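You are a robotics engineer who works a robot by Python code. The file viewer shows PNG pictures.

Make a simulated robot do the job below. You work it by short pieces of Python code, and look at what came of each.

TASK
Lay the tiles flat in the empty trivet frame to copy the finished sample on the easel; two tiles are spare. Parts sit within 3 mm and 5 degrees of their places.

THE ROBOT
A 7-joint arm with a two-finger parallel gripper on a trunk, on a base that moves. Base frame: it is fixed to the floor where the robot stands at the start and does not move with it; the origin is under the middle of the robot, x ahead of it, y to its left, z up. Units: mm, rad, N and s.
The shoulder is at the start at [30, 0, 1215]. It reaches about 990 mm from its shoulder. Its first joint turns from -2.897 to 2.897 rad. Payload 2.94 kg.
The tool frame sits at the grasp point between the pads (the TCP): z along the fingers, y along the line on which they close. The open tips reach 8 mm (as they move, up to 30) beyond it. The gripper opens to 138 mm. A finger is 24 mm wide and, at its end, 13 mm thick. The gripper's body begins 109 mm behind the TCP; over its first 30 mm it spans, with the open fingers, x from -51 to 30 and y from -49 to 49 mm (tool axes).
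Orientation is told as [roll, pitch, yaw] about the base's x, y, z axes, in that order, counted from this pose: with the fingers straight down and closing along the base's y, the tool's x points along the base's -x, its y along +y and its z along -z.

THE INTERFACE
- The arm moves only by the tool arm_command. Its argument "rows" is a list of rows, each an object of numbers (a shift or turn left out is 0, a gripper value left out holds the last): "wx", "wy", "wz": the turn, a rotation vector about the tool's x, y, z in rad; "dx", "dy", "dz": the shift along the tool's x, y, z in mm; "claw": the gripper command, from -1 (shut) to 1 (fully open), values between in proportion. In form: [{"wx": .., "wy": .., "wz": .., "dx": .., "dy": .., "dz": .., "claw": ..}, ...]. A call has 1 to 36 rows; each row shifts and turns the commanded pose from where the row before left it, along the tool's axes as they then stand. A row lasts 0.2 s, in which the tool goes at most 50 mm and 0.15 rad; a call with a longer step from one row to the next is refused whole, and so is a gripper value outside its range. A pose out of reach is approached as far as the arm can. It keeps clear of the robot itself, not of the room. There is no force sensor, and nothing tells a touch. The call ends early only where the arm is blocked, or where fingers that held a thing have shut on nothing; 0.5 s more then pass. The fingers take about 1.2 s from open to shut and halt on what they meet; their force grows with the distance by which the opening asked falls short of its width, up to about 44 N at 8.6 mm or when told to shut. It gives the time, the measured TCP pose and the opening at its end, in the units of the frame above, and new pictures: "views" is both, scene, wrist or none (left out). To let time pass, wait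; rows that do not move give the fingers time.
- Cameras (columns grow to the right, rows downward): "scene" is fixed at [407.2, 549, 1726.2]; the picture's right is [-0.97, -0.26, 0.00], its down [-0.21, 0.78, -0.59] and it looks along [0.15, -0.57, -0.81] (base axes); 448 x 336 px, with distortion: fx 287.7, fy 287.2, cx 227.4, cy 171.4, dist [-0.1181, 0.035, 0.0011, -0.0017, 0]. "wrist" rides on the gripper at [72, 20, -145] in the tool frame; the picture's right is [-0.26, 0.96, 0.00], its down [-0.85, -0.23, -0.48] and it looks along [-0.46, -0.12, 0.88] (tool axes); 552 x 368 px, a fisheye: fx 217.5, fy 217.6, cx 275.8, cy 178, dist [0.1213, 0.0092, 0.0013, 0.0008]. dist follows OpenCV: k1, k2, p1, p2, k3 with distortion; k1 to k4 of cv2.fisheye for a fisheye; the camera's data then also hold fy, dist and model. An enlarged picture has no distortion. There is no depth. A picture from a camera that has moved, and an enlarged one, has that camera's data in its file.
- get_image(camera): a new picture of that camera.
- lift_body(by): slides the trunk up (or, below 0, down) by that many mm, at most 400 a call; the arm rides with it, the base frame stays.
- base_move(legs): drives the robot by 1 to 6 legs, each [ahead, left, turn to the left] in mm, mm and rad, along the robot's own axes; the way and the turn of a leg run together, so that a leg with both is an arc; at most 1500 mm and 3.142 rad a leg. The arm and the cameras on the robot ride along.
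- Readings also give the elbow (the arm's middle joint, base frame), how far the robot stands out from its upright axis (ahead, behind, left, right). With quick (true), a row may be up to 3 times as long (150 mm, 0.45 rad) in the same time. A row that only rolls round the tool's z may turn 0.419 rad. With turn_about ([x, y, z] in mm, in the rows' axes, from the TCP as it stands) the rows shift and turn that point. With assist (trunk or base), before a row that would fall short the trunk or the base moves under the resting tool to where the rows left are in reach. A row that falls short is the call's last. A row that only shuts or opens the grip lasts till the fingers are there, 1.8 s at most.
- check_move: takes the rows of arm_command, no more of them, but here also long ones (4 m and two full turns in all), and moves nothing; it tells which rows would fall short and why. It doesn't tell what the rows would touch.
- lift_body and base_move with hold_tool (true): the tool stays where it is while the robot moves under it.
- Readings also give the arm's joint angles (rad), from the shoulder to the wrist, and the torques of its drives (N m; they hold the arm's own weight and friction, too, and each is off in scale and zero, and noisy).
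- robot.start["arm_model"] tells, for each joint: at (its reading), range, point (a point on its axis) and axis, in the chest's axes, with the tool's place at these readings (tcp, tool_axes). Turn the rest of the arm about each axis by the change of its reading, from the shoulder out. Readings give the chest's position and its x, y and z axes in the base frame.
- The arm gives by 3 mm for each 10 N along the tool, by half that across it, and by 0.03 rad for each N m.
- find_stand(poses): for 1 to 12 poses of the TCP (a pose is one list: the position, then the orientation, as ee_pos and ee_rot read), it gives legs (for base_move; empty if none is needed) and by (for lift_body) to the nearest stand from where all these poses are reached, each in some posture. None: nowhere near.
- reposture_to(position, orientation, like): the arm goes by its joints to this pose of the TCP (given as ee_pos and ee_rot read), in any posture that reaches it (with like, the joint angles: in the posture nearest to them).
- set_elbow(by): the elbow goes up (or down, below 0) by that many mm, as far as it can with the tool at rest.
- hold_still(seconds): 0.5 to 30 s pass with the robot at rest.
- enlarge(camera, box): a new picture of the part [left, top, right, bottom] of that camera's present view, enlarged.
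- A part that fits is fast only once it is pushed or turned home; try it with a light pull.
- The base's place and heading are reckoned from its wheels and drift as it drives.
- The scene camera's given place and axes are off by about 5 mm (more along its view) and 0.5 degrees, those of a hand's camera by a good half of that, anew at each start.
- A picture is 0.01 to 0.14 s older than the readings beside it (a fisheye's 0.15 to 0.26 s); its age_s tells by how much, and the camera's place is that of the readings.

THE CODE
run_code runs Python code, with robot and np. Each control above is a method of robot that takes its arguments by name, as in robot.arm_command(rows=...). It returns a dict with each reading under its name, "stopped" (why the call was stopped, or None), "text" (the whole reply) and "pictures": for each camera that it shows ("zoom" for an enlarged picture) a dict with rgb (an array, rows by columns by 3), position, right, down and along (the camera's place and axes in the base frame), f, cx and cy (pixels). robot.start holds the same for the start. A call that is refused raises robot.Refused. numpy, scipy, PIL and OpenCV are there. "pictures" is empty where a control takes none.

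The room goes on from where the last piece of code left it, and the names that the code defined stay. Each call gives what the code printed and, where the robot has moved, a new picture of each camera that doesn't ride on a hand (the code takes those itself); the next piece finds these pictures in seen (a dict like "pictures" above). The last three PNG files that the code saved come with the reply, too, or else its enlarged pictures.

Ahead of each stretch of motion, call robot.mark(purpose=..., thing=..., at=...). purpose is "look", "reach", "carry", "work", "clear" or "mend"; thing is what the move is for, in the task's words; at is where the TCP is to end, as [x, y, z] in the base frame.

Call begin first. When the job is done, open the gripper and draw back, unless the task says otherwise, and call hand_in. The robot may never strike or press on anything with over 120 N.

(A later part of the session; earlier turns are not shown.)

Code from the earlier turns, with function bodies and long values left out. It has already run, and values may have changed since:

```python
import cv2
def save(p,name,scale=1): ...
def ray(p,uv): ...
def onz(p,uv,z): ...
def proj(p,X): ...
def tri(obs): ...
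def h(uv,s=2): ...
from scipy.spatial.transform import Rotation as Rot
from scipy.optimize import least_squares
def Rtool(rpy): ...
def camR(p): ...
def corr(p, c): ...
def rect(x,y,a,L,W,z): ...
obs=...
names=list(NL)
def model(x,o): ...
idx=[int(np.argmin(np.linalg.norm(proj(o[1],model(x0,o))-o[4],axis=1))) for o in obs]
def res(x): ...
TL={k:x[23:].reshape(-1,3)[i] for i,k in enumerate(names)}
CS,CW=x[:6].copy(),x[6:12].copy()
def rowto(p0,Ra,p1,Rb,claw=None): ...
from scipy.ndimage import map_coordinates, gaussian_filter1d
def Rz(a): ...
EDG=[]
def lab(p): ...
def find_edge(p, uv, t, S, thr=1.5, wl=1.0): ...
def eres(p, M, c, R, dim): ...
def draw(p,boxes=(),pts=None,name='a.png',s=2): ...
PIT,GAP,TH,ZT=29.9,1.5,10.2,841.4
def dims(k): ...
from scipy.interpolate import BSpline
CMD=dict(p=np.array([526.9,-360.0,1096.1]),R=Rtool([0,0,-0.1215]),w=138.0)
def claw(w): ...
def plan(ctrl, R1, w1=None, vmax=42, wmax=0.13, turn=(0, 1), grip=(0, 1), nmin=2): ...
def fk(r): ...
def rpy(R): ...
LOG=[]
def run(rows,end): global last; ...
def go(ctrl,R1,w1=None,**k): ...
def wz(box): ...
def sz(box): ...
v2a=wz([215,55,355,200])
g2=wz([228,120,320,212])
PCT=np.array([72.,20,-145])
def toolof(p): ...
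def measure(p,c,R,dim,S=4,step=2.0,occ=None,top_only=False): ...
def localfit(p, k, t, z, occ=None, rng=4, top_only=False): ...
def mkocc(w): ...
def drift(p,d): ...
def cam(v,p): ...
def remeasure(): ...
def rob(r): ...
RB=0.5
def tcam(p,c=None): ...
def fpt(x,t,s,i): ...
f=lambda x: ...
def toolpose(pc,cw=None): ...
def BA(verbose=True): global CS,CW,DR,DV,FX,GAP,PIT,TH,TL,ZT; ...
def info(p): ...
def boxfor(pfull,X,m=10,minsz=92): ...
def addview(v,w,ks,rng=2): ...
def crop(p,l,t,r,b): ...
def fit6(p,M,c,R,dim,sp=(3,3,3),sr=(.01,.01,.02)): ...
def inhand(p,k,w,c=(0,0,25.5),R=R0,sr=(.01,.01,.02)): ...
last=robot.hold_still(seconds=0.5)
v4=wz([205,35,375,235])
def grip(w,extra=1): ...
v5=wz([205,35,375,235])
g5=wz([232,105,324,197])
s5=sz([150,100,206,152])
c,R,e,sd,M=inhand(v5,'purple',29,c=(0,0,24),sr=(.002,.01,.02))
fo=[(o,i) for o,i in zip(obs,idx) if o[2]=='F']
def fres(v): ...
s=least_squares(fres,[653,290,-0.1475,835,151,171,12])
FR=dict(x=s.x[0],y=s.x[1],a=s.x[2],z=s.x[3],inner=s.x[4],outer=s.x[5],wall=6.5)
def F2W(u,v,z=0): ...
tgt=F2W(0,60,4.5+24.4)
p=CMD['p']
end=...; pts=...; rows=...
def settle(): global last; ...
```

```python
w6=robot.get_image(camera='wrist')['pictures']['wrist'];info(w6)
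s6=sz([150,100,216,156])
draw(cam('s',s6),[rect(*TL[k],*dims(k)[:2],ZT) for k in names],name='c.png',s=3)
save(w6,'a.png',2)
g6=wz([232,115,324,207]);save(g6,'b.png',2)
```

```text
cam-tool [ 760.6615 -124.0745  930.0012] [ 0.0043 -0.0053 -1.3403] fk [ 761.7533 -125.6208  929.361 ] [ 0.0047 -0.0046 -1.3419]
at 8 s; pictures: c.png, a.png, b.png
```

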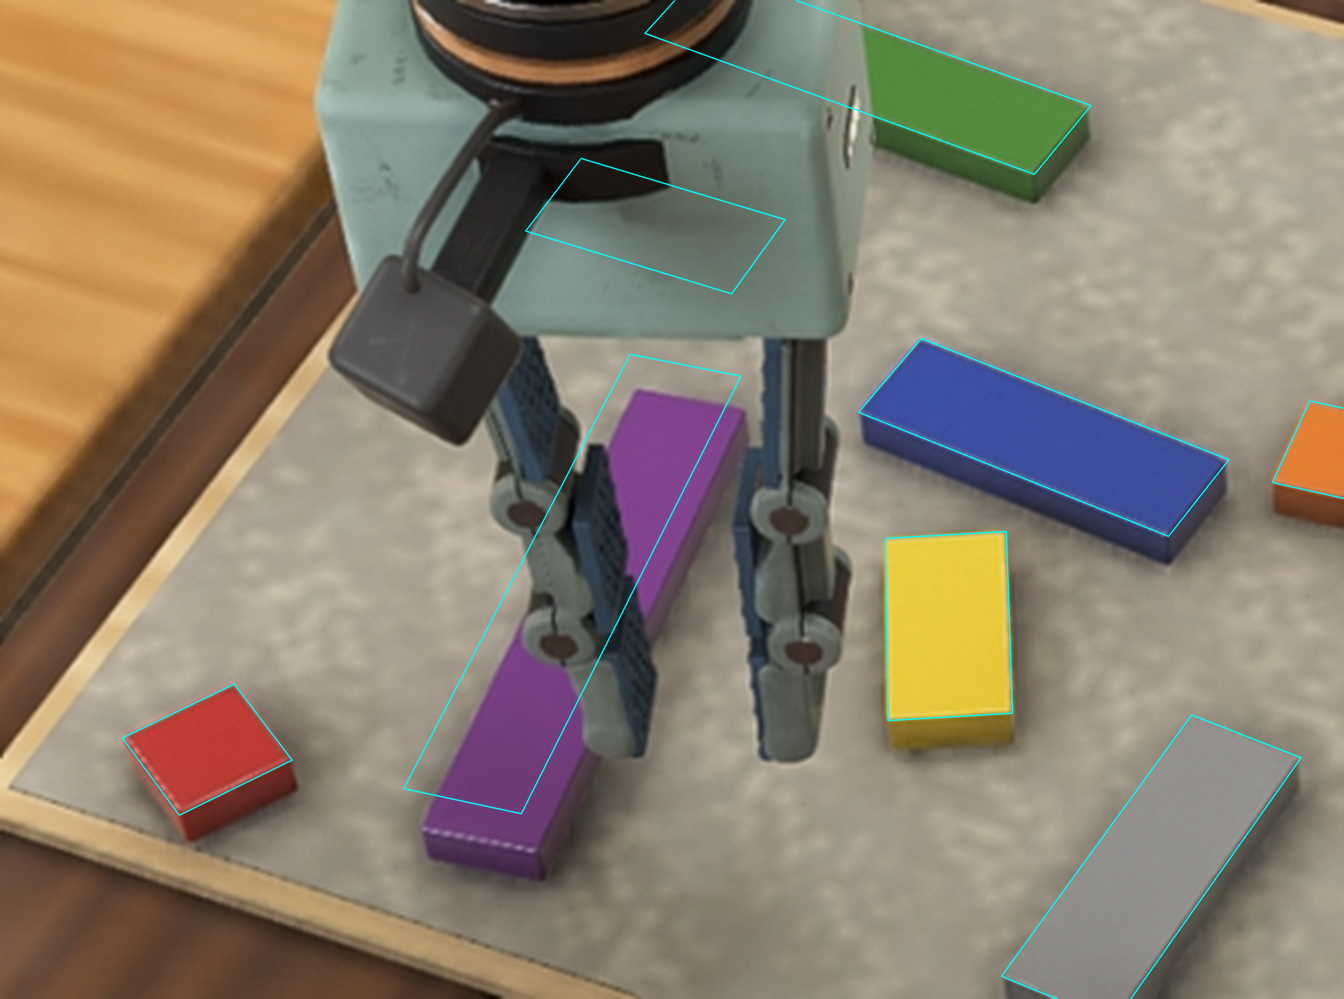

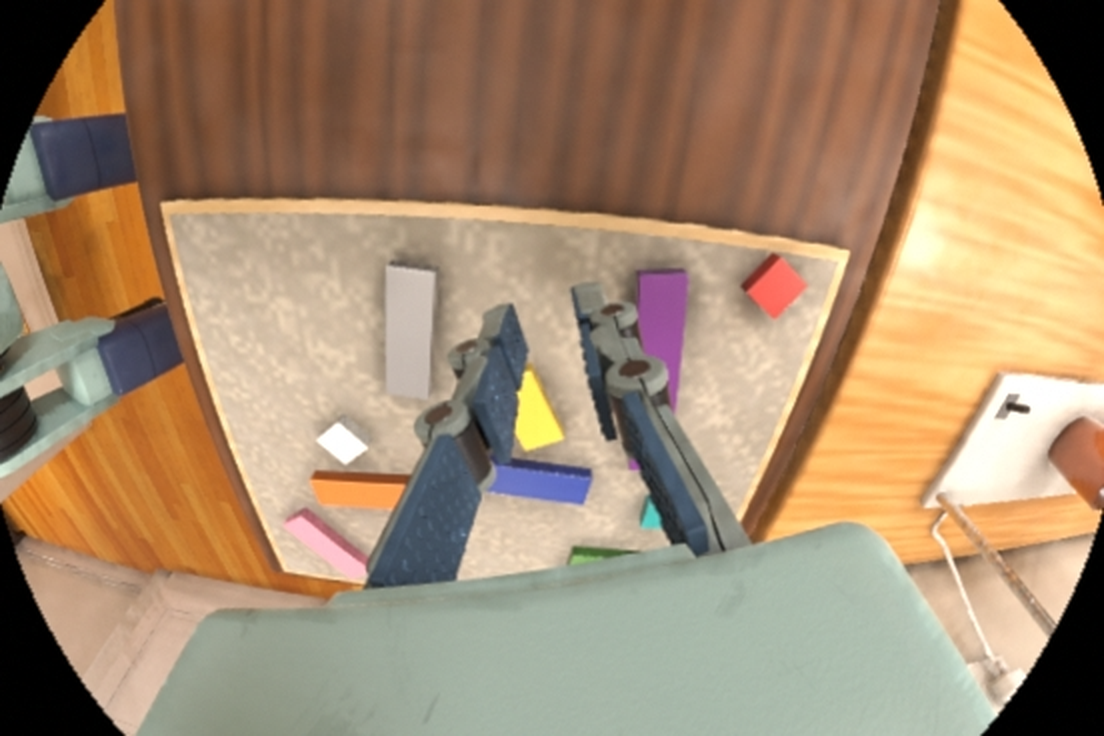

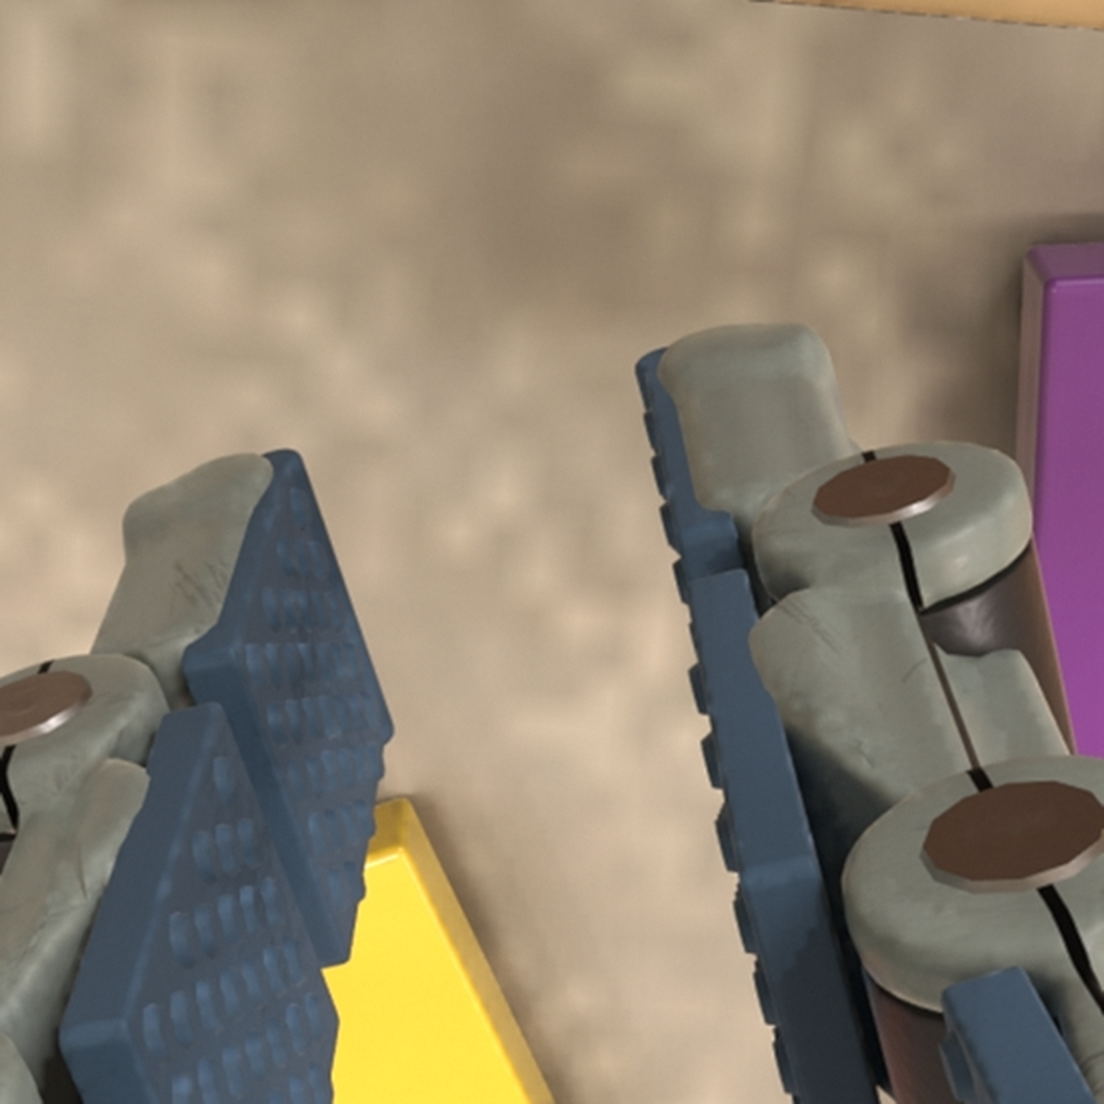

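```python
def onx(p,uv,x):
    pc=tcam(p);d=ray(pc,uv);return pc['position']+d*((x-pc['position'][0])/d[:,0])[:,None]
def rectify(p,x=13.05,s=8,yr=(-60,60),zr=(-70,40)):
    Y,Z=np.meshgrid(np.arange(yr[0],yr[1],1/s),np.arange(zr[0],zr[1],1/s))
    uv=proj(tcam(p),np.c_[np.full(Y.size,x),Y.ravel(),Z.ravel()]).reshape(*Y.shape,2).astype(np.float32)
    im=cv2.remap(p['rgb'].astype(np.uint8),uv[...,0],uv[...,1],cv2.INTER_CUBIC)
    for y in(-14.8,14.8): cv2.line(im,(int((y-yr[0])*s),0),(int((y-yr[0])*s),im.shape[0]),(255,255,0),1)
    for z in(24.4,29.2): cv2.line(im,(0,int((z-zr[0])*s)),(im.shape[1],int((z-zr[0])*s)),(255,255,0),1)
    return im
save(rectify(v4,12.2),'a.png');save(rectify(v5,12.2),'b.png');v6=wz([205,35,375,235]);save(rectify(v6,12.2),'c.png')
print('46',onx(v2a,h([(799,755),(915,954)]),13.05),onx(g2,h([(828,256)]),12.2))
print('grip',onx(g5,h([(918,599),(1065,938)]),13.05),onx(g5,h([(668,474)]),12.2))
print('25',onx(g6,h([(883,486),(1018,830)]),13.05),onx(g6,h([(634,360),(296,447)]),12.2))
for c,r in LOG: print(r['text'].replace('\n',' | '),'\n')
```

```text
46 [[ 13.05    36.8811  -6.281 ]
 [ 13.05    37.8554 -46.6843]] [[12.2    23.0402 28.7228]]
grip [[ 13.05    28.4945  -6.6678]
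 [ 13.05    29.5692 -46.849 ]] [[12.2    15.048  27.8523]]
25 [[ 13.05    26.3036  -6.6229]
 [ 13.05    27.3489 -46.8448]] [[ 12.2     12.5276  27.8667]
 [ 12.2    -12.4724  28.2743]]
clock: 4.9 | ee_pos: [833.5, -214.1, 921.6] | ee_rot: [0.0, 0.003, -1.568] | width: 45.9 | joint angles: [-0.126, 1.077, -0.304, 1.115, 0.323, 0.995, 1.243] | joint torques: [-0.36, -20.08, -2.73, -5.43, 0.02, -0.2, -0.04] | elbow: [536.3, -124.0, 1355.2] | joints allow a turn about the tool's z of: [2.094, -4.887] | trunk travel left (down, up): [-435.0, 18.0] | robot x, y, heading: [169.6, -113.3, -0.122] | stands out: [719.0, 283.0, 283.0, 283.0] | chest position: [172.3, -112.0, 1215.2] | chest axes: [[0.9926, -0.1216, 0.0], [0.1216, 0.9926, 0.0], [0.0, 0.0, 1.0]] 

clock: 5.7 | ee_pos: [835.1, -212.6, 861.6] | ee_rot: [0.001, -0.007, -1.577] | width: 45.9 | joint angles: [-0.122, 1.185, -0.291, 1.084, 0.337, 0.915, 1.255] | joint torques: [-0.13, -20.6, -2.82, -5.33, 0.07, -0.21, -0.03] | elbow: [548.2, -129.0, 1319.3] | joints allow a turn about the tool's z of: [1.92, -4.887] | trunk travel left (down, up): [-435.0, 18.0] | robot x, y, heading: [169.6, -113.3, -0.122] | stands out: [719.0, 283.0, 283.0, 283.0] | chest position: [172.3, -112.0, 1215.2] | chest axes: [[0.9926, -0.1216, 0.0], [0.1216, 0.9926, 0.0], [0.0, 0.0, 1.0]] 

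clock: 7.1 | ee_pos: [835.3, -212.7, 861.9] | ee_rot: [0.002, -0.007, -1.577] | width: 29.5 | joint angles: [-0.122, 1.183, -0.291, 1.086, 0.337, 0.913, 1.253] | joint torques: [-0.2, -20.66, -3.06, -5.44, -0.02, -0.19, 0.02] | elbow: [548.2, -129.0, 1319.3] | joints allow a turn about the tool's z of: [1.92, -4.887] | trunk travel left (down, up): [-435.0, 18.0] | robot x, y, heading: [169.6, -113.3, -0.122] | stands out: [719.0, 283.0, 283.0, 283.0] | chest position: [172.3, -112.0, 1215.2] | chest axes: [[0.9926, -0.1216, 0.0], [0.1216, 0.9926, 0.0], [0.0, 0.0, 1.0]] 

clock: 8.5 | ee_pos: [762.0, -125.3, 929.9] | ee_rot: [0.006, -0.003, -1.342] | width: 25.1 | joint angles: [-0.283, 0.852, -0.258, 1.541, 0.272, 0.778, 1.136] | joint torques: [-0.03, -17.41, -1.98, -5.17, 0.08, -0.07, -0.06] | elbow: [492.0, -78.5, 1426.8] | joints allow a turn about the tool's z of: [2.269, -5.061] | trunk travel left (down, up): [-435.0, 18.0] | robot x, y, heading: [169.6, -113.3, -0.122] | stands out: [640.0, 283.0, 283.0, 283.0] | chest position: [173.5, -112.5, 1213.9] | chest axes: [[0.9926, -0.1217, -0.0004], [0.1217, 0.9926, 0.0002], [0.0003, -0.0002, 1.0]] | stopped in row 5: the held thing left the tool; the commanded pose is now the measured one
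at 8 s; pictures: a.png, b.png, c.png
```

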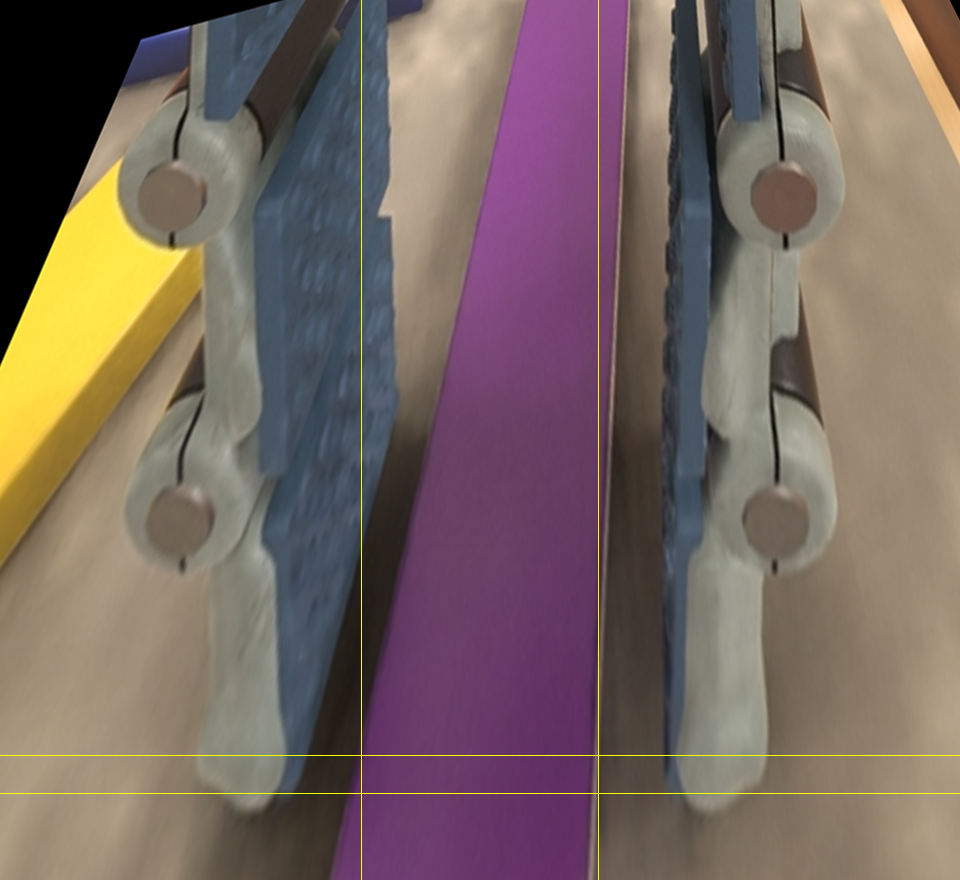

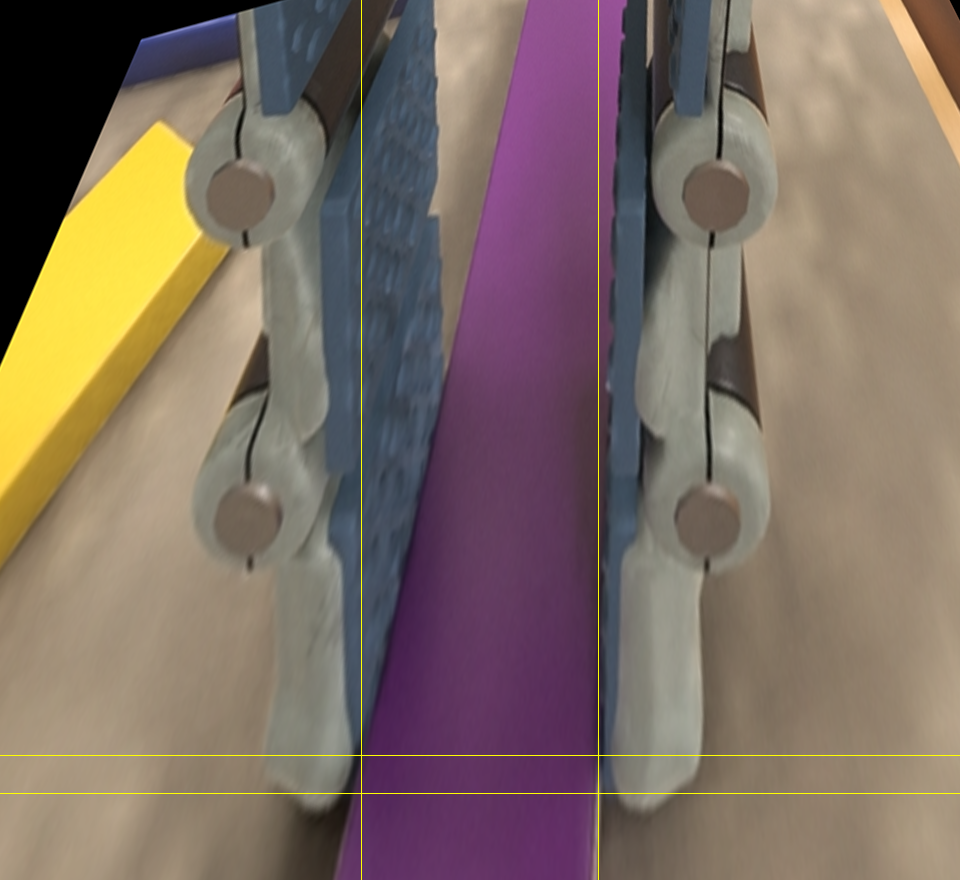

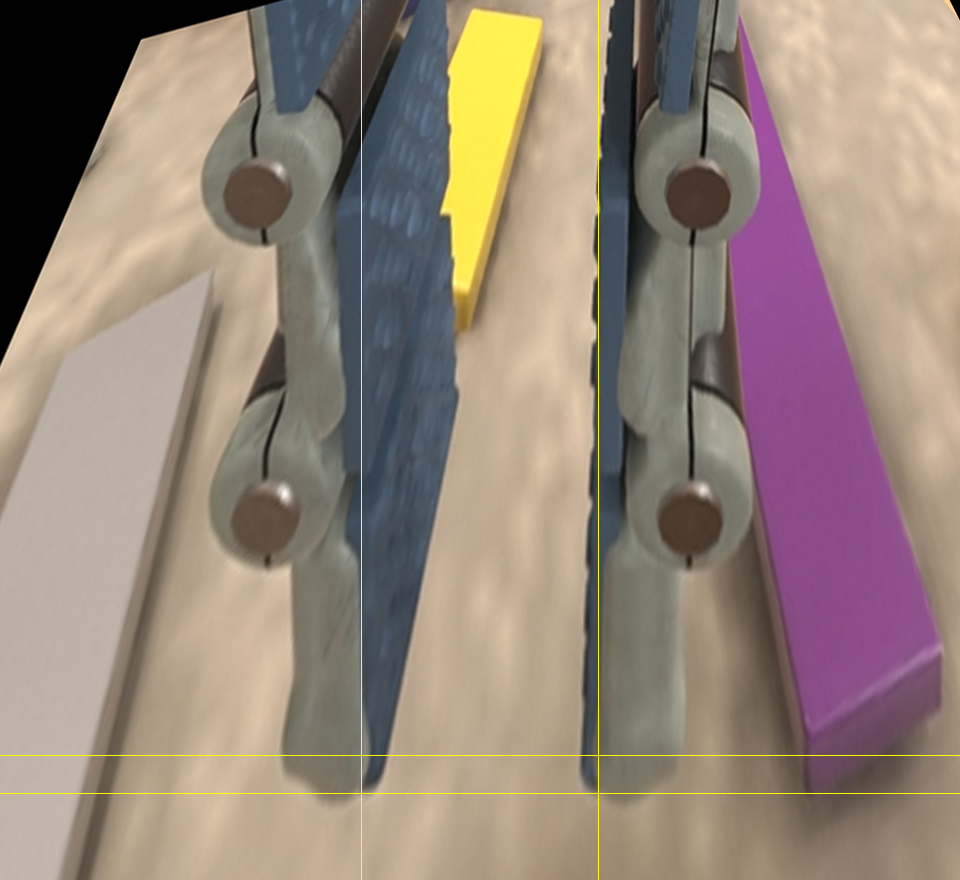

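```python
q,M=localfit(cam('s',s6),'purple',TL['purple']+[-7,11,0],ZT,rng=4);print(q,len(M))
TL0={k:v.copy() for k,v in TL.items()}
TL['purple']=q
f,Q=fk(last);CMD.update(p=f,R=Q,w=24.5)
def plan(ctrl,R1,w1=None,vmax=42,wmax=0.13,turn=(0,1),grip=(0,1),nmin=2,up=3.0,dn=4.0):
    C=np.array([CMD['p']]+[np.array(c,float) for c in ctrl]);k=min(2,len(C)-1)
    t=np.r_[np.zeros(k),np.linspace(0,1,len(C)-k+1),np.ones(k)]
    P=BSpline(t,C,k)(np.linspace(0,1,600));s=np.r_[0,np.cumsum(np.linalg.norm(np.diff(P,axis=0),axis=1))]
    L=s[-1];s=s/L if L>1e-6 else np.linspace(0,1,600)
    rv=Rot.from_matrix(CMD['R'].T@R1).as_rotvec();w0=CMD['w'];w1=w0 if w1 is None else w1
    ss=lambda a:(lambda b:b*b*(3-2*b))(np.clip(a,0,1))
    for n in range(nmin,37):
        v=np.minimum(ss((np.arange(n)+1)/up),ss((n-np.arange(n))/dn));f=np.cumsum(v)/v.sum()
        rows=[];p,R=CMD['p'],CMD['R'];pts=[]
        for a in f:
            q=np.array([np.interp(a,s,P[:,i]) for i in range(3)])
            Q=CMD['R']@Rot.from_rotvec(rv*np.clip((a-turn[0])/(turn[1]-turn[0]),0,1)).as_matrix()
            g=np.clip((a-grip[0])/(grip[1]-grip[0]),0,1)
            rows.append(rowto(p,R,q,Q,claw(w1 if (1-g)*abs(w1-w0)<4 else w0+(w1-w0)*g)));p,R=q,Q;pts.append(q)
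        if all(np.linalg.norm([r['dx'],r['dy'],r['dz']])<=vmax and np.linalg.norm([r['wx'],r['wy'],r['wz']])<=wmax for r in rows): break
    else: raise ValueError('too long')
    return rows,dict(p=p,R=R,w=w1),np.array(pts)
def settle():
    global last
    last=robot.hold_still(seconds=0.5)
robot.mark(purpose='mend',thing='purple tile',at=[float(q[0]),float(q[1]),859.5])
go([[q[0],q[1],925],[q[0],q[1],882]],Rtool([0,0,q[2]]),46,turn=(0,0.85),grip=(0,0.6));settle()
v7=wz([205,35,375,235]);info(v7);print(last['chest position'])
c,R,e,sd,M=inhand(v7,'purple',46,c=(0,0,44),sr=(.002,.01,.02));print(c,rpy(R),e,sd)
draw(v7,pts=M[:,2:],name='a.png')
```

```text
[ 827.5644 -200.4128   -1.5572] 198
rows 5 stopped None t 10.0 
 cmd [ 827.56 -200.41  882.  ] [-0.      0.     -1.5572] 46 
 read [826.0, -200.5, 883.9] [-0.002, 0.004, -1.554] 45.5 
 q [-0.141, 1.119, -0.288, 1.152, 0.332, 0.918, 1.237] tq [-0.71, -20.34, -2.97, -5.36, 0.0, -0.18, -0.04] chest [173.2, -112.3, 1214.0]
cam-tool [ 826.1287 -198.1646  883.2817] [-0.0017  0.0035 -1.5516] fk [ 826.5466 -198.6457  881.9755] [-0.0008  0.0032 -1.5525]
[173.2, -112.3, 1214.0]
[-3.5756  1.4279 46.366 ] [-0.0014 -0.0013  0.006 ] 0.04364927210994691 [0.0409 0.0197 0.1485 0.0019 0.0021 0.0004]
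at 11 s; pictures: scene, a.png
```

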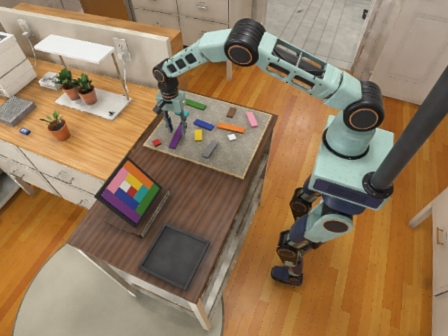

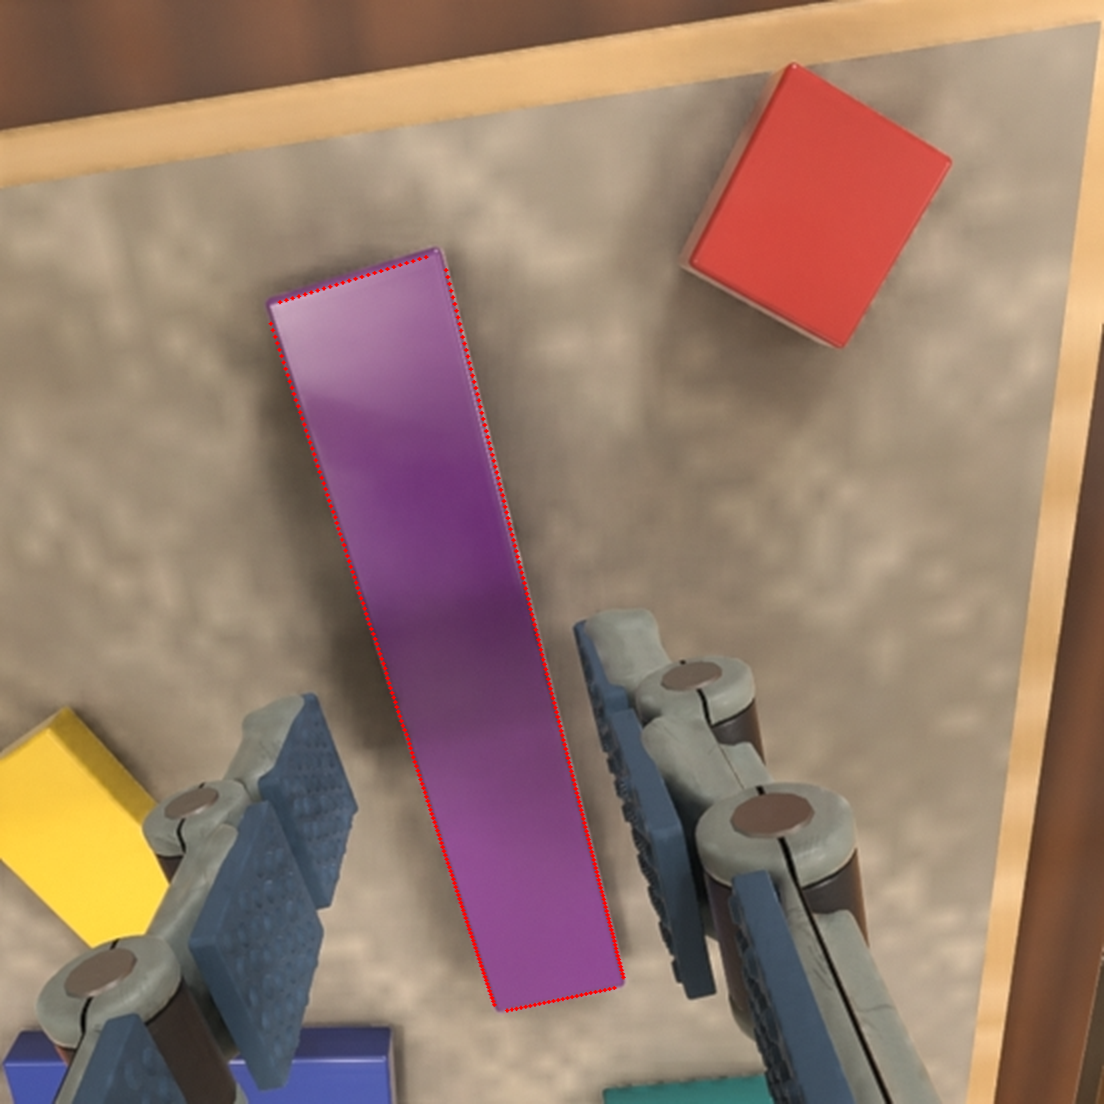

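```python
def find_edge(p,uv,t,S,thr=1.5,wl=1.0):
    im=lab(p);n=np.array([-t[1],t[0]]);s=np.arange(-S-2,S+2.01,0.25);al=np.arange(-2,2.1,1)
    G=uv[:,None,None,:]+s[None,:,None,None]*n+al[None,None,:,None]*t
    prof=np.stack([map_coordinates(im[...,c],[G[...,1],G[...,0]],order=1,mode='nearest').mean(2) for c in range(3)],-1)*[wl,1,1]
    dv=prof[:,-4:].mean(1)-prof[:,:4].mean(1);dv/=np.linalg.norm(dv,axis=1,keepdims=True)+1e-9
    g=(gaussian_filter1d(prof,2.5,axis=1,order=1)*4*dv[:,None,:]).sum(2)[:,7:-7];s=s[7:-7]
    i=np.argmax(g*(1-0.15*(s/S)**2),1);ok=(i>0)&(i<len(s)-1);i=np.clip(i,1,len(s)-2);k=np.arange(len(i))
    for _ in range(3):
        i=np.clip(i+(g[k,i+1]>g[k,i]).astype(int)-(g[k,i-1]>g[k,i]).astype(int),1,len(s)-2)
    a,b,c=g[k,i-1],g[k,i],g[k,i+1];ok&=(b>=a)&(b>=c)&(b>thr)
    d=s[i]+0.25*np.clip(0.5*(a-c)/(a-2*b+c-1e-9),-1,1)
    H,W=im.shape[:2];ok&=(uv[:,0]>S+3)&(uv[:,0]<W-S-4)&(uv[:,1]>S+3)&(uv[:,1]<H-S-4)
    return uv+d[:,None]*n,ok
WL=0.15
def measure(p,c,R,dim,S=4,step=2.0,occ=None,top_only=False):
    o=R.T@(p['position']-c);dim=np.array(dim,float);cen=np.array([0,0,-dim[2]/2]);out=[]
    for e,(a,n1,n2) in enumerate(EDG):
        if a[2]: continue
        if top_only and n2[2]<0: continue
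        m=cen+(n1+n2)*dim/2;v1=(o-m)@n1>0;v2=(o-m)@n2>0
        if not(v1 or v2): continue
        sil=v1!=v2;graz=v1 and (o-m)@n1/abs(o[2])<0.27
        if graz:
            if n2[2]<0: continue
            sil=True
        hl=a@dim/2-2.5;ts=np.linspace(-hl,hl,max(3,int(2*hl/step)))
        X=(m-0.29*RB*(n1+n2)+ts[:,None]*a)@R.T+c
        if ((X-p['position'])@p['along']).min()<20: continue
        uv=proj(p,X);t=uv[-1]-uv[0];t/=np.linalg.norm(t);Se=S
        if v1 and not graz:
            wpx=abs((proj(p,X[len(X)//2]-R@n2*dim[2])[0]-uv[len(X)//2])@[-t[1],t[0]])
            if wpx<5: continue
            Se=min(S,wpx/2)
        q,ok=find_edge(p,uv,t,Se,wl=WL if sil else 1.0,thr=1.0)
        if occ is not None: ok&=~occ(p,X)
        out+=[(e,sil,*u) for u in q[ok]]
    return np.array(out).reshape(-1,4)
for p,w,z in((v4,46,24),(v5,29,24),(v7,46,44)):
    c,R,e,sd,M=inhand(p,'purple',w,c=(-2 if z>40 else 0,0,z),sr=(.002,.01,.02));print(c,rpy(R),e,sd)
draw(v7,pts=M[:,2:],name='a.png')
```

```text
[-0.4243 -0.6414 24.5042] [-0.004  -0.0019 -0.0006] 0.07756838163698838 [0.0435 0.0233 0.1375 0.0019 0.0021 0.0005]
[-0.3499 -0.045  24.4092] [-0.0008  0.0004 -0.0016] 0.04109930548789202 [0.042  0.0286 0.1502 0.002  0.0021 0.0005]
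[-2.5643  1.4763 45.9876] [-0.0031 -0.0129  0.0048] 0.07259053949681472 [0.045  0.022  0.1586 0.0019 0.0024 0.0004]
at 11 s; pictures: a.png
```

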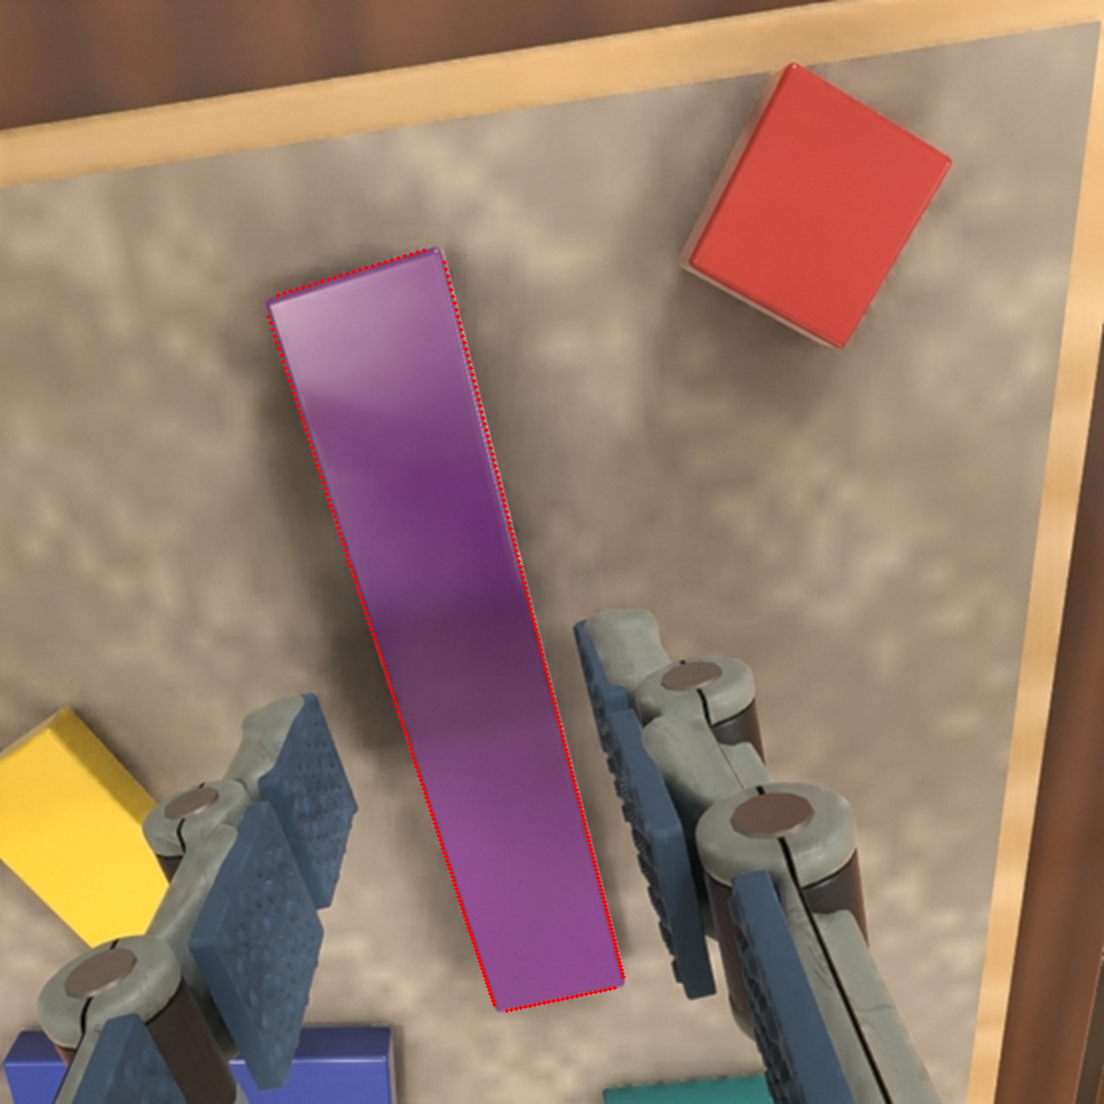

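```python
CHEST=dict(p=np.array([172.6,-111.9,1215.2]),A=np.array([[0.9926,-0.1216,0],[0.1216,0.9926,0],[0,0,1]]))
def fk2(r=None):
    r=dict(last if r is None else r);r['chest position']=CHEST['p'];r['chest axes']=CHEST['A'];t,R=fk(r);U,_,V=np.linalg.svd(R);return t,U@V
def camat(p,t,R):
    lab(p);tc=tcam(p);q=dict(tc);q['position']=t+R@tc['position']
    for k in('right','down','along'): q[k]=R@tc[k]
    return q
def occat(w,t,R):
    oc=mkocc(w)
    def f(p,X):
        a,B=toolof(p);return oc(p,((X-t)@R+(PCT-tcam(p)['position']))@B.T+a)
    return f
ONMAT=list(names)
def localize(w,free=()):
    global WL
    wf=robot.get_image(camera='wrist')['pictures']['wrist'];t0,Q0=fk2();O=[];oc=occat(w,t0,Q0)
    for k in ONMAT:
        X=rect(*TL[k],*dims(k)[:2],ZT);uv=proj(corr(wf,CW),X.mean(0))[0]
        if not(60<uv[0]<490 and 10<uv[1]<280) or mkocc(w)(wf,X).all(): continue
        p=wz(boxfor(wf,X,minsz=60));WL=0.6 if k in('white','grey','brown') else 0.15
        q,M=localfit(camat(p,t0,Q0),k,TL[k],ZT,oc,rng=2)
        if q is not None and len(M)>15: O.append([p,k,M])
    def pose(v): return t0+v[:3],Rot.from_rotvec(v[3:6]).as_matrix()@Q0
    def tl(v,k): return TL[k]+(v[6+3*free.index(k):][:3] if k in free else 0)
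    def f(v):
        t,R=pose(v)
        return np.concatenate([rob(eres(camat(p,t,R),M,np.r_[tl(v,k)[:2],ZT],Rz(tl(v,k)[2]),dims(k))/0.12)*0.3 for p,k,M in O]+[v[:3]/1.0,v[3:6]/0.0012,v[6:]/10])
    v=np.zeros(6+3*len(free))
    for it in range(2):
        s=least_squares(f,v,x_scale='jac');v=s.x;t,R=pose(v)
        if it==0:
            for o in O:
                p,k,_=o;pc=camat(p,t,R);c=np.r_[tl(v,k)[:2],ZT];WL=0.6 if k in('white','grey','brown') else 0.15
                o[2]=measure(pc,c,Rz(tl(v,k)[2]),dims(k),S=max(2,0.7*p['f']/((c-pc['position'])@pc['along'])),occ=oc)
    for k in free: TL[k]=tl(v,k)
    WL=0.15
    sd=np.sqrt(np.diag(np.linalg.inv(s.jac.T@s.jac)))
    print('loc',t.round(2),rpy(R),'vs fk',v[:6],'sd',sd[:3].round(2),[o[1] for o in O],'rms',(np.std(s.fun)/0.3*0.12).round(3))
    save(wf,'a.png',1.5)
    return t,R
t,R=localize(46,free=('purple',));print(TL['purple'])
```

```text
loc [ 825.71 -197.98  883.26] [-0.001   0.0031 -1.5522] vs fk [-0.2401  0.2681  0.0881 -0.0001  0.0002  0.0003] sd [0.06 0.07 0.08] ['red', 'white', 'yellow', 'teal', 'blue', 'grey', 'orange', 'purple'] rms 0.099
[ 827.2888 -200.3519   -1.5582]
at 11 s; pictures: a.png
```

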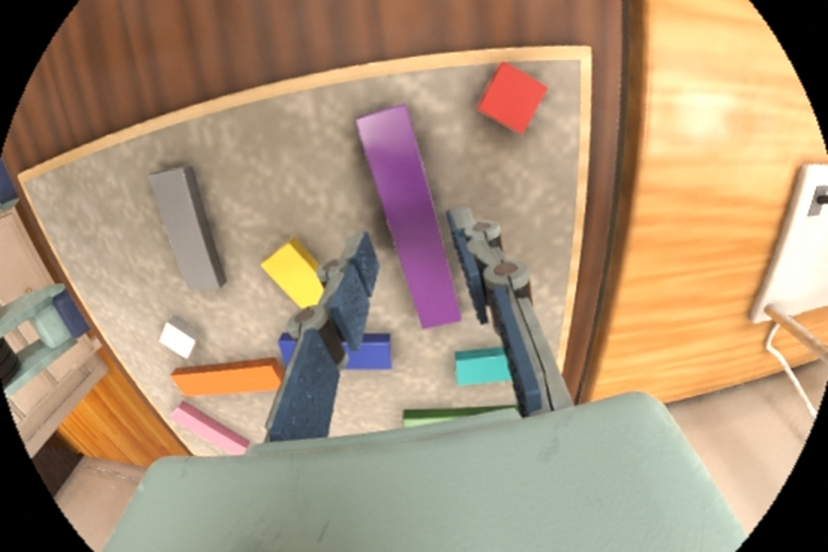

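```python
CMD.update(p=t.copy(),R=Rtool([0,0.0008,-1.553]))
q=TL['purple'];GZ=21.5
robot.mark(purpose='mend',thing='purple tile',at=[float(q[0]),float(q[1]),ZT+GZ])
go([[q[0],q[1],872],[q[0],q[1],ZT+GZ]],Rtool([0,0,q[2]]),nmin=3)
grip(20,2)
v8=wz([205,35,375,235]);print(fk2()[0],rpy(fk2()[1]))
c,R,e,sd,M=inhand(v8,'purple',29,c=(0,0,GZ),sr=(.002,.01,.02));print(c,rpy(R),e,sd)
save(rectify(v8,12.2),'a.png');g8=wz([232,105,324,197]);save(g8,'b.png',2)
```

```text
rows 3 stopped None t 11.5 
 cmd [ 827.29 -200.35  859.54] [ 0.      0.     -1.5582] 46 
 read [827.6, -201.6, 858.0] [-0.001, 0.004, -1.562] 45.5 
 q [-0.133, 1.169, -0.283, 1.126, 0.34, 0.892, 1.239] tq [0.15, -20.71, -2.69, -5.25, 0.05, -0.21, -0.05] chest [173.2, -112.3, 1214.0]
rows 3 stopped None t 12.7 
 cmd [ 827.29 -200.35  859.54] [ 0.      0.     -1.5582] 20 
 read [827.7, -201.6, 858.2] [-0.001, 0.004, -1.562] 29.6 
 q [-0.133, 1.169, -0.283, 1.126, 0.34, 0.892, 1.239] tq [-0.25, -20.06, -3.09, -5.25, -0.04, -0.06, 0.01] chest [173.2, -112.3, 1214.0]
[ 827.3526 -201.5092  858.4735] [-0.0012  0.0027 -1.56  ]
[ 0.9805 -0.0644 20.8538] [-0.0015 -0.0077 -0.0042] 0.04084484252433703 [0.0433 0.0282 0.1431 0.002  0.0021 0.0005]
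at 13 s; pictures: scene, a.png, b.png
```

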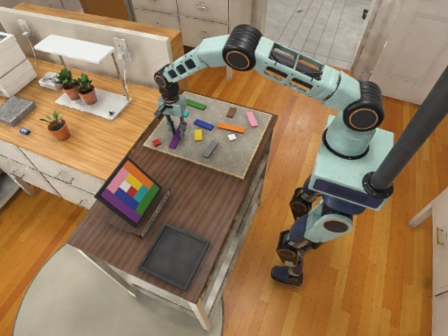

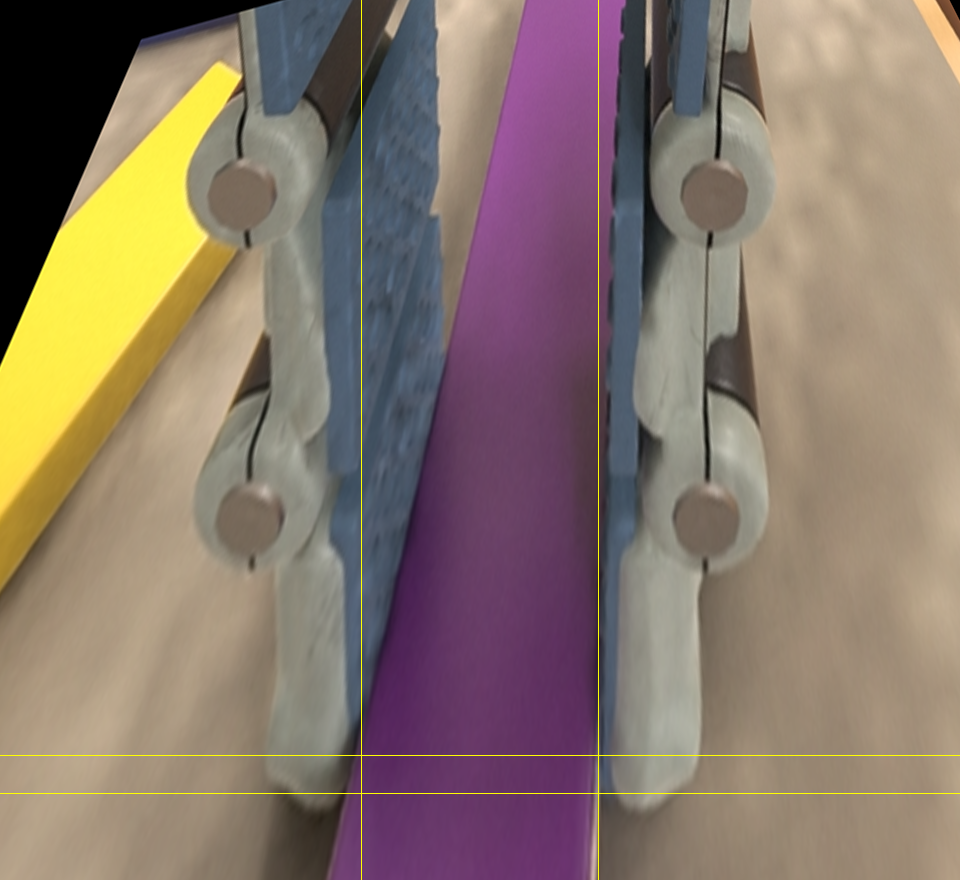

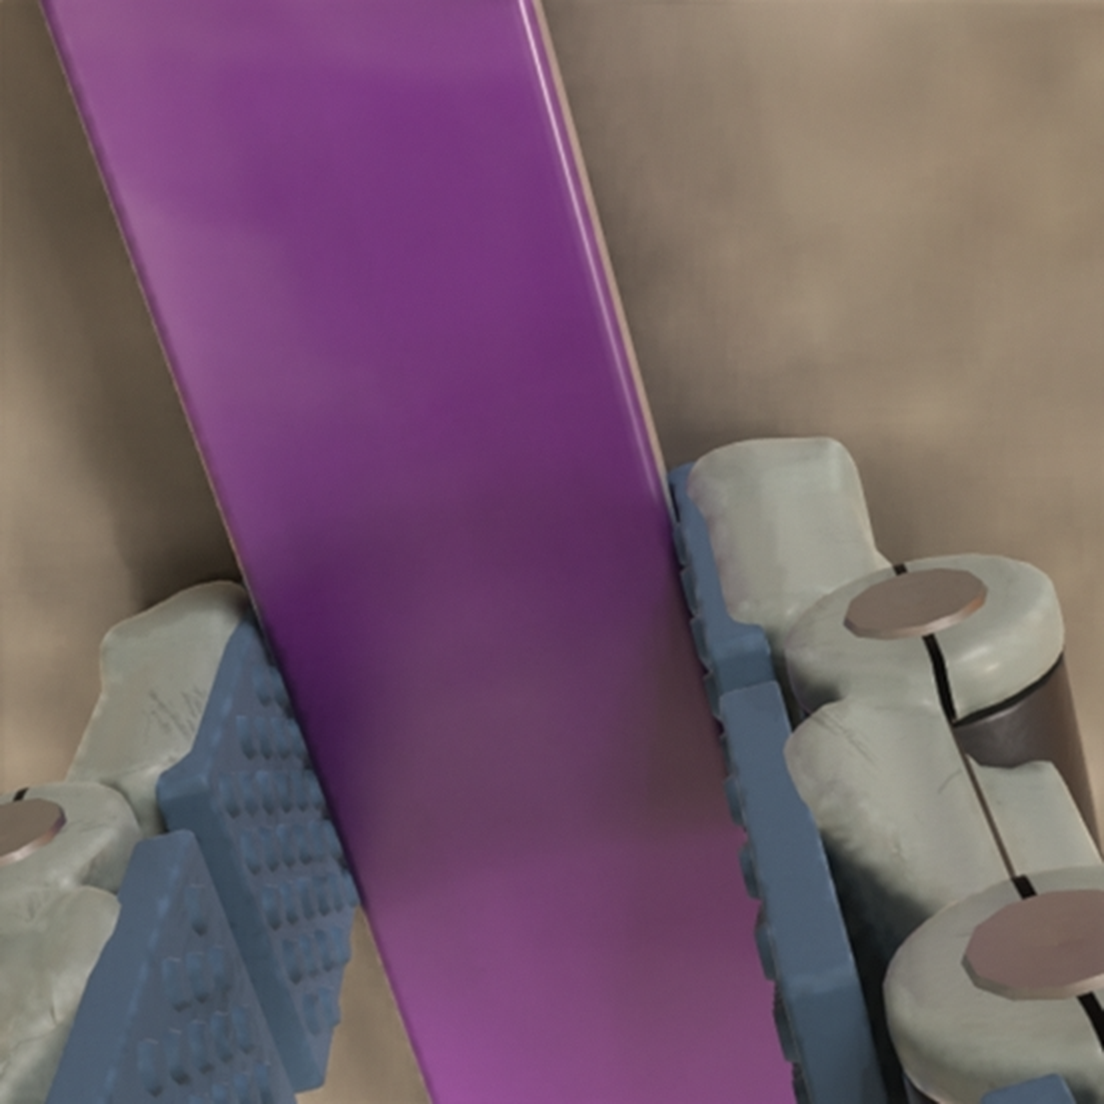

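```python
robot.mark(purpose='carry',thing='purple tile',at=[float(a) for a in tgt])
go([CMD['p']+[0,0,12]],CMD['R'],nmin=2)
v9=wz([205,35,375,235]);print(fk2()[0],rpy(fk2()[1]))
c,R,e,sd,M=inhand(v9,'purple',29,c=(0,0,GZ),sr=(.002,.01,.02));print(c,rpy(R),e,sd)
g9=wz([232,105,324,197]);save(g9,'b.png',2);save(sz([150,100,206,152]),'c.png',3)
```

```text
rows 2 stopped None t 13.4 
 cmd [ 827.29 -200.35  871.54] [ 0.      0.     -1.5582] 20 
 read [827.7, -202.0, 871.6] [0.001, 0.004, -1.562] 29.6 
 q [-0.134, 1.145, -0.286, 1.136, 0.337, 0.906, 1.241] tq [-0.36, -20.13, -3.56, -5.76, -0.09, -0.04, 0.07] chest [173.3, -112.3, 1213.9]
[ 827.2645 -202.1577  870.9177] [-0.0008  0.0035 -1.5629]
[ 0.9853 -0.049  20.8098] [-0.0012 -0.0069 -0.0039] 0.04143627461000134 [0.0436 0.028  0.1429 0.002  0.0021 0.0005]
at 13 s; pictures: scene, b.png, c.png
```

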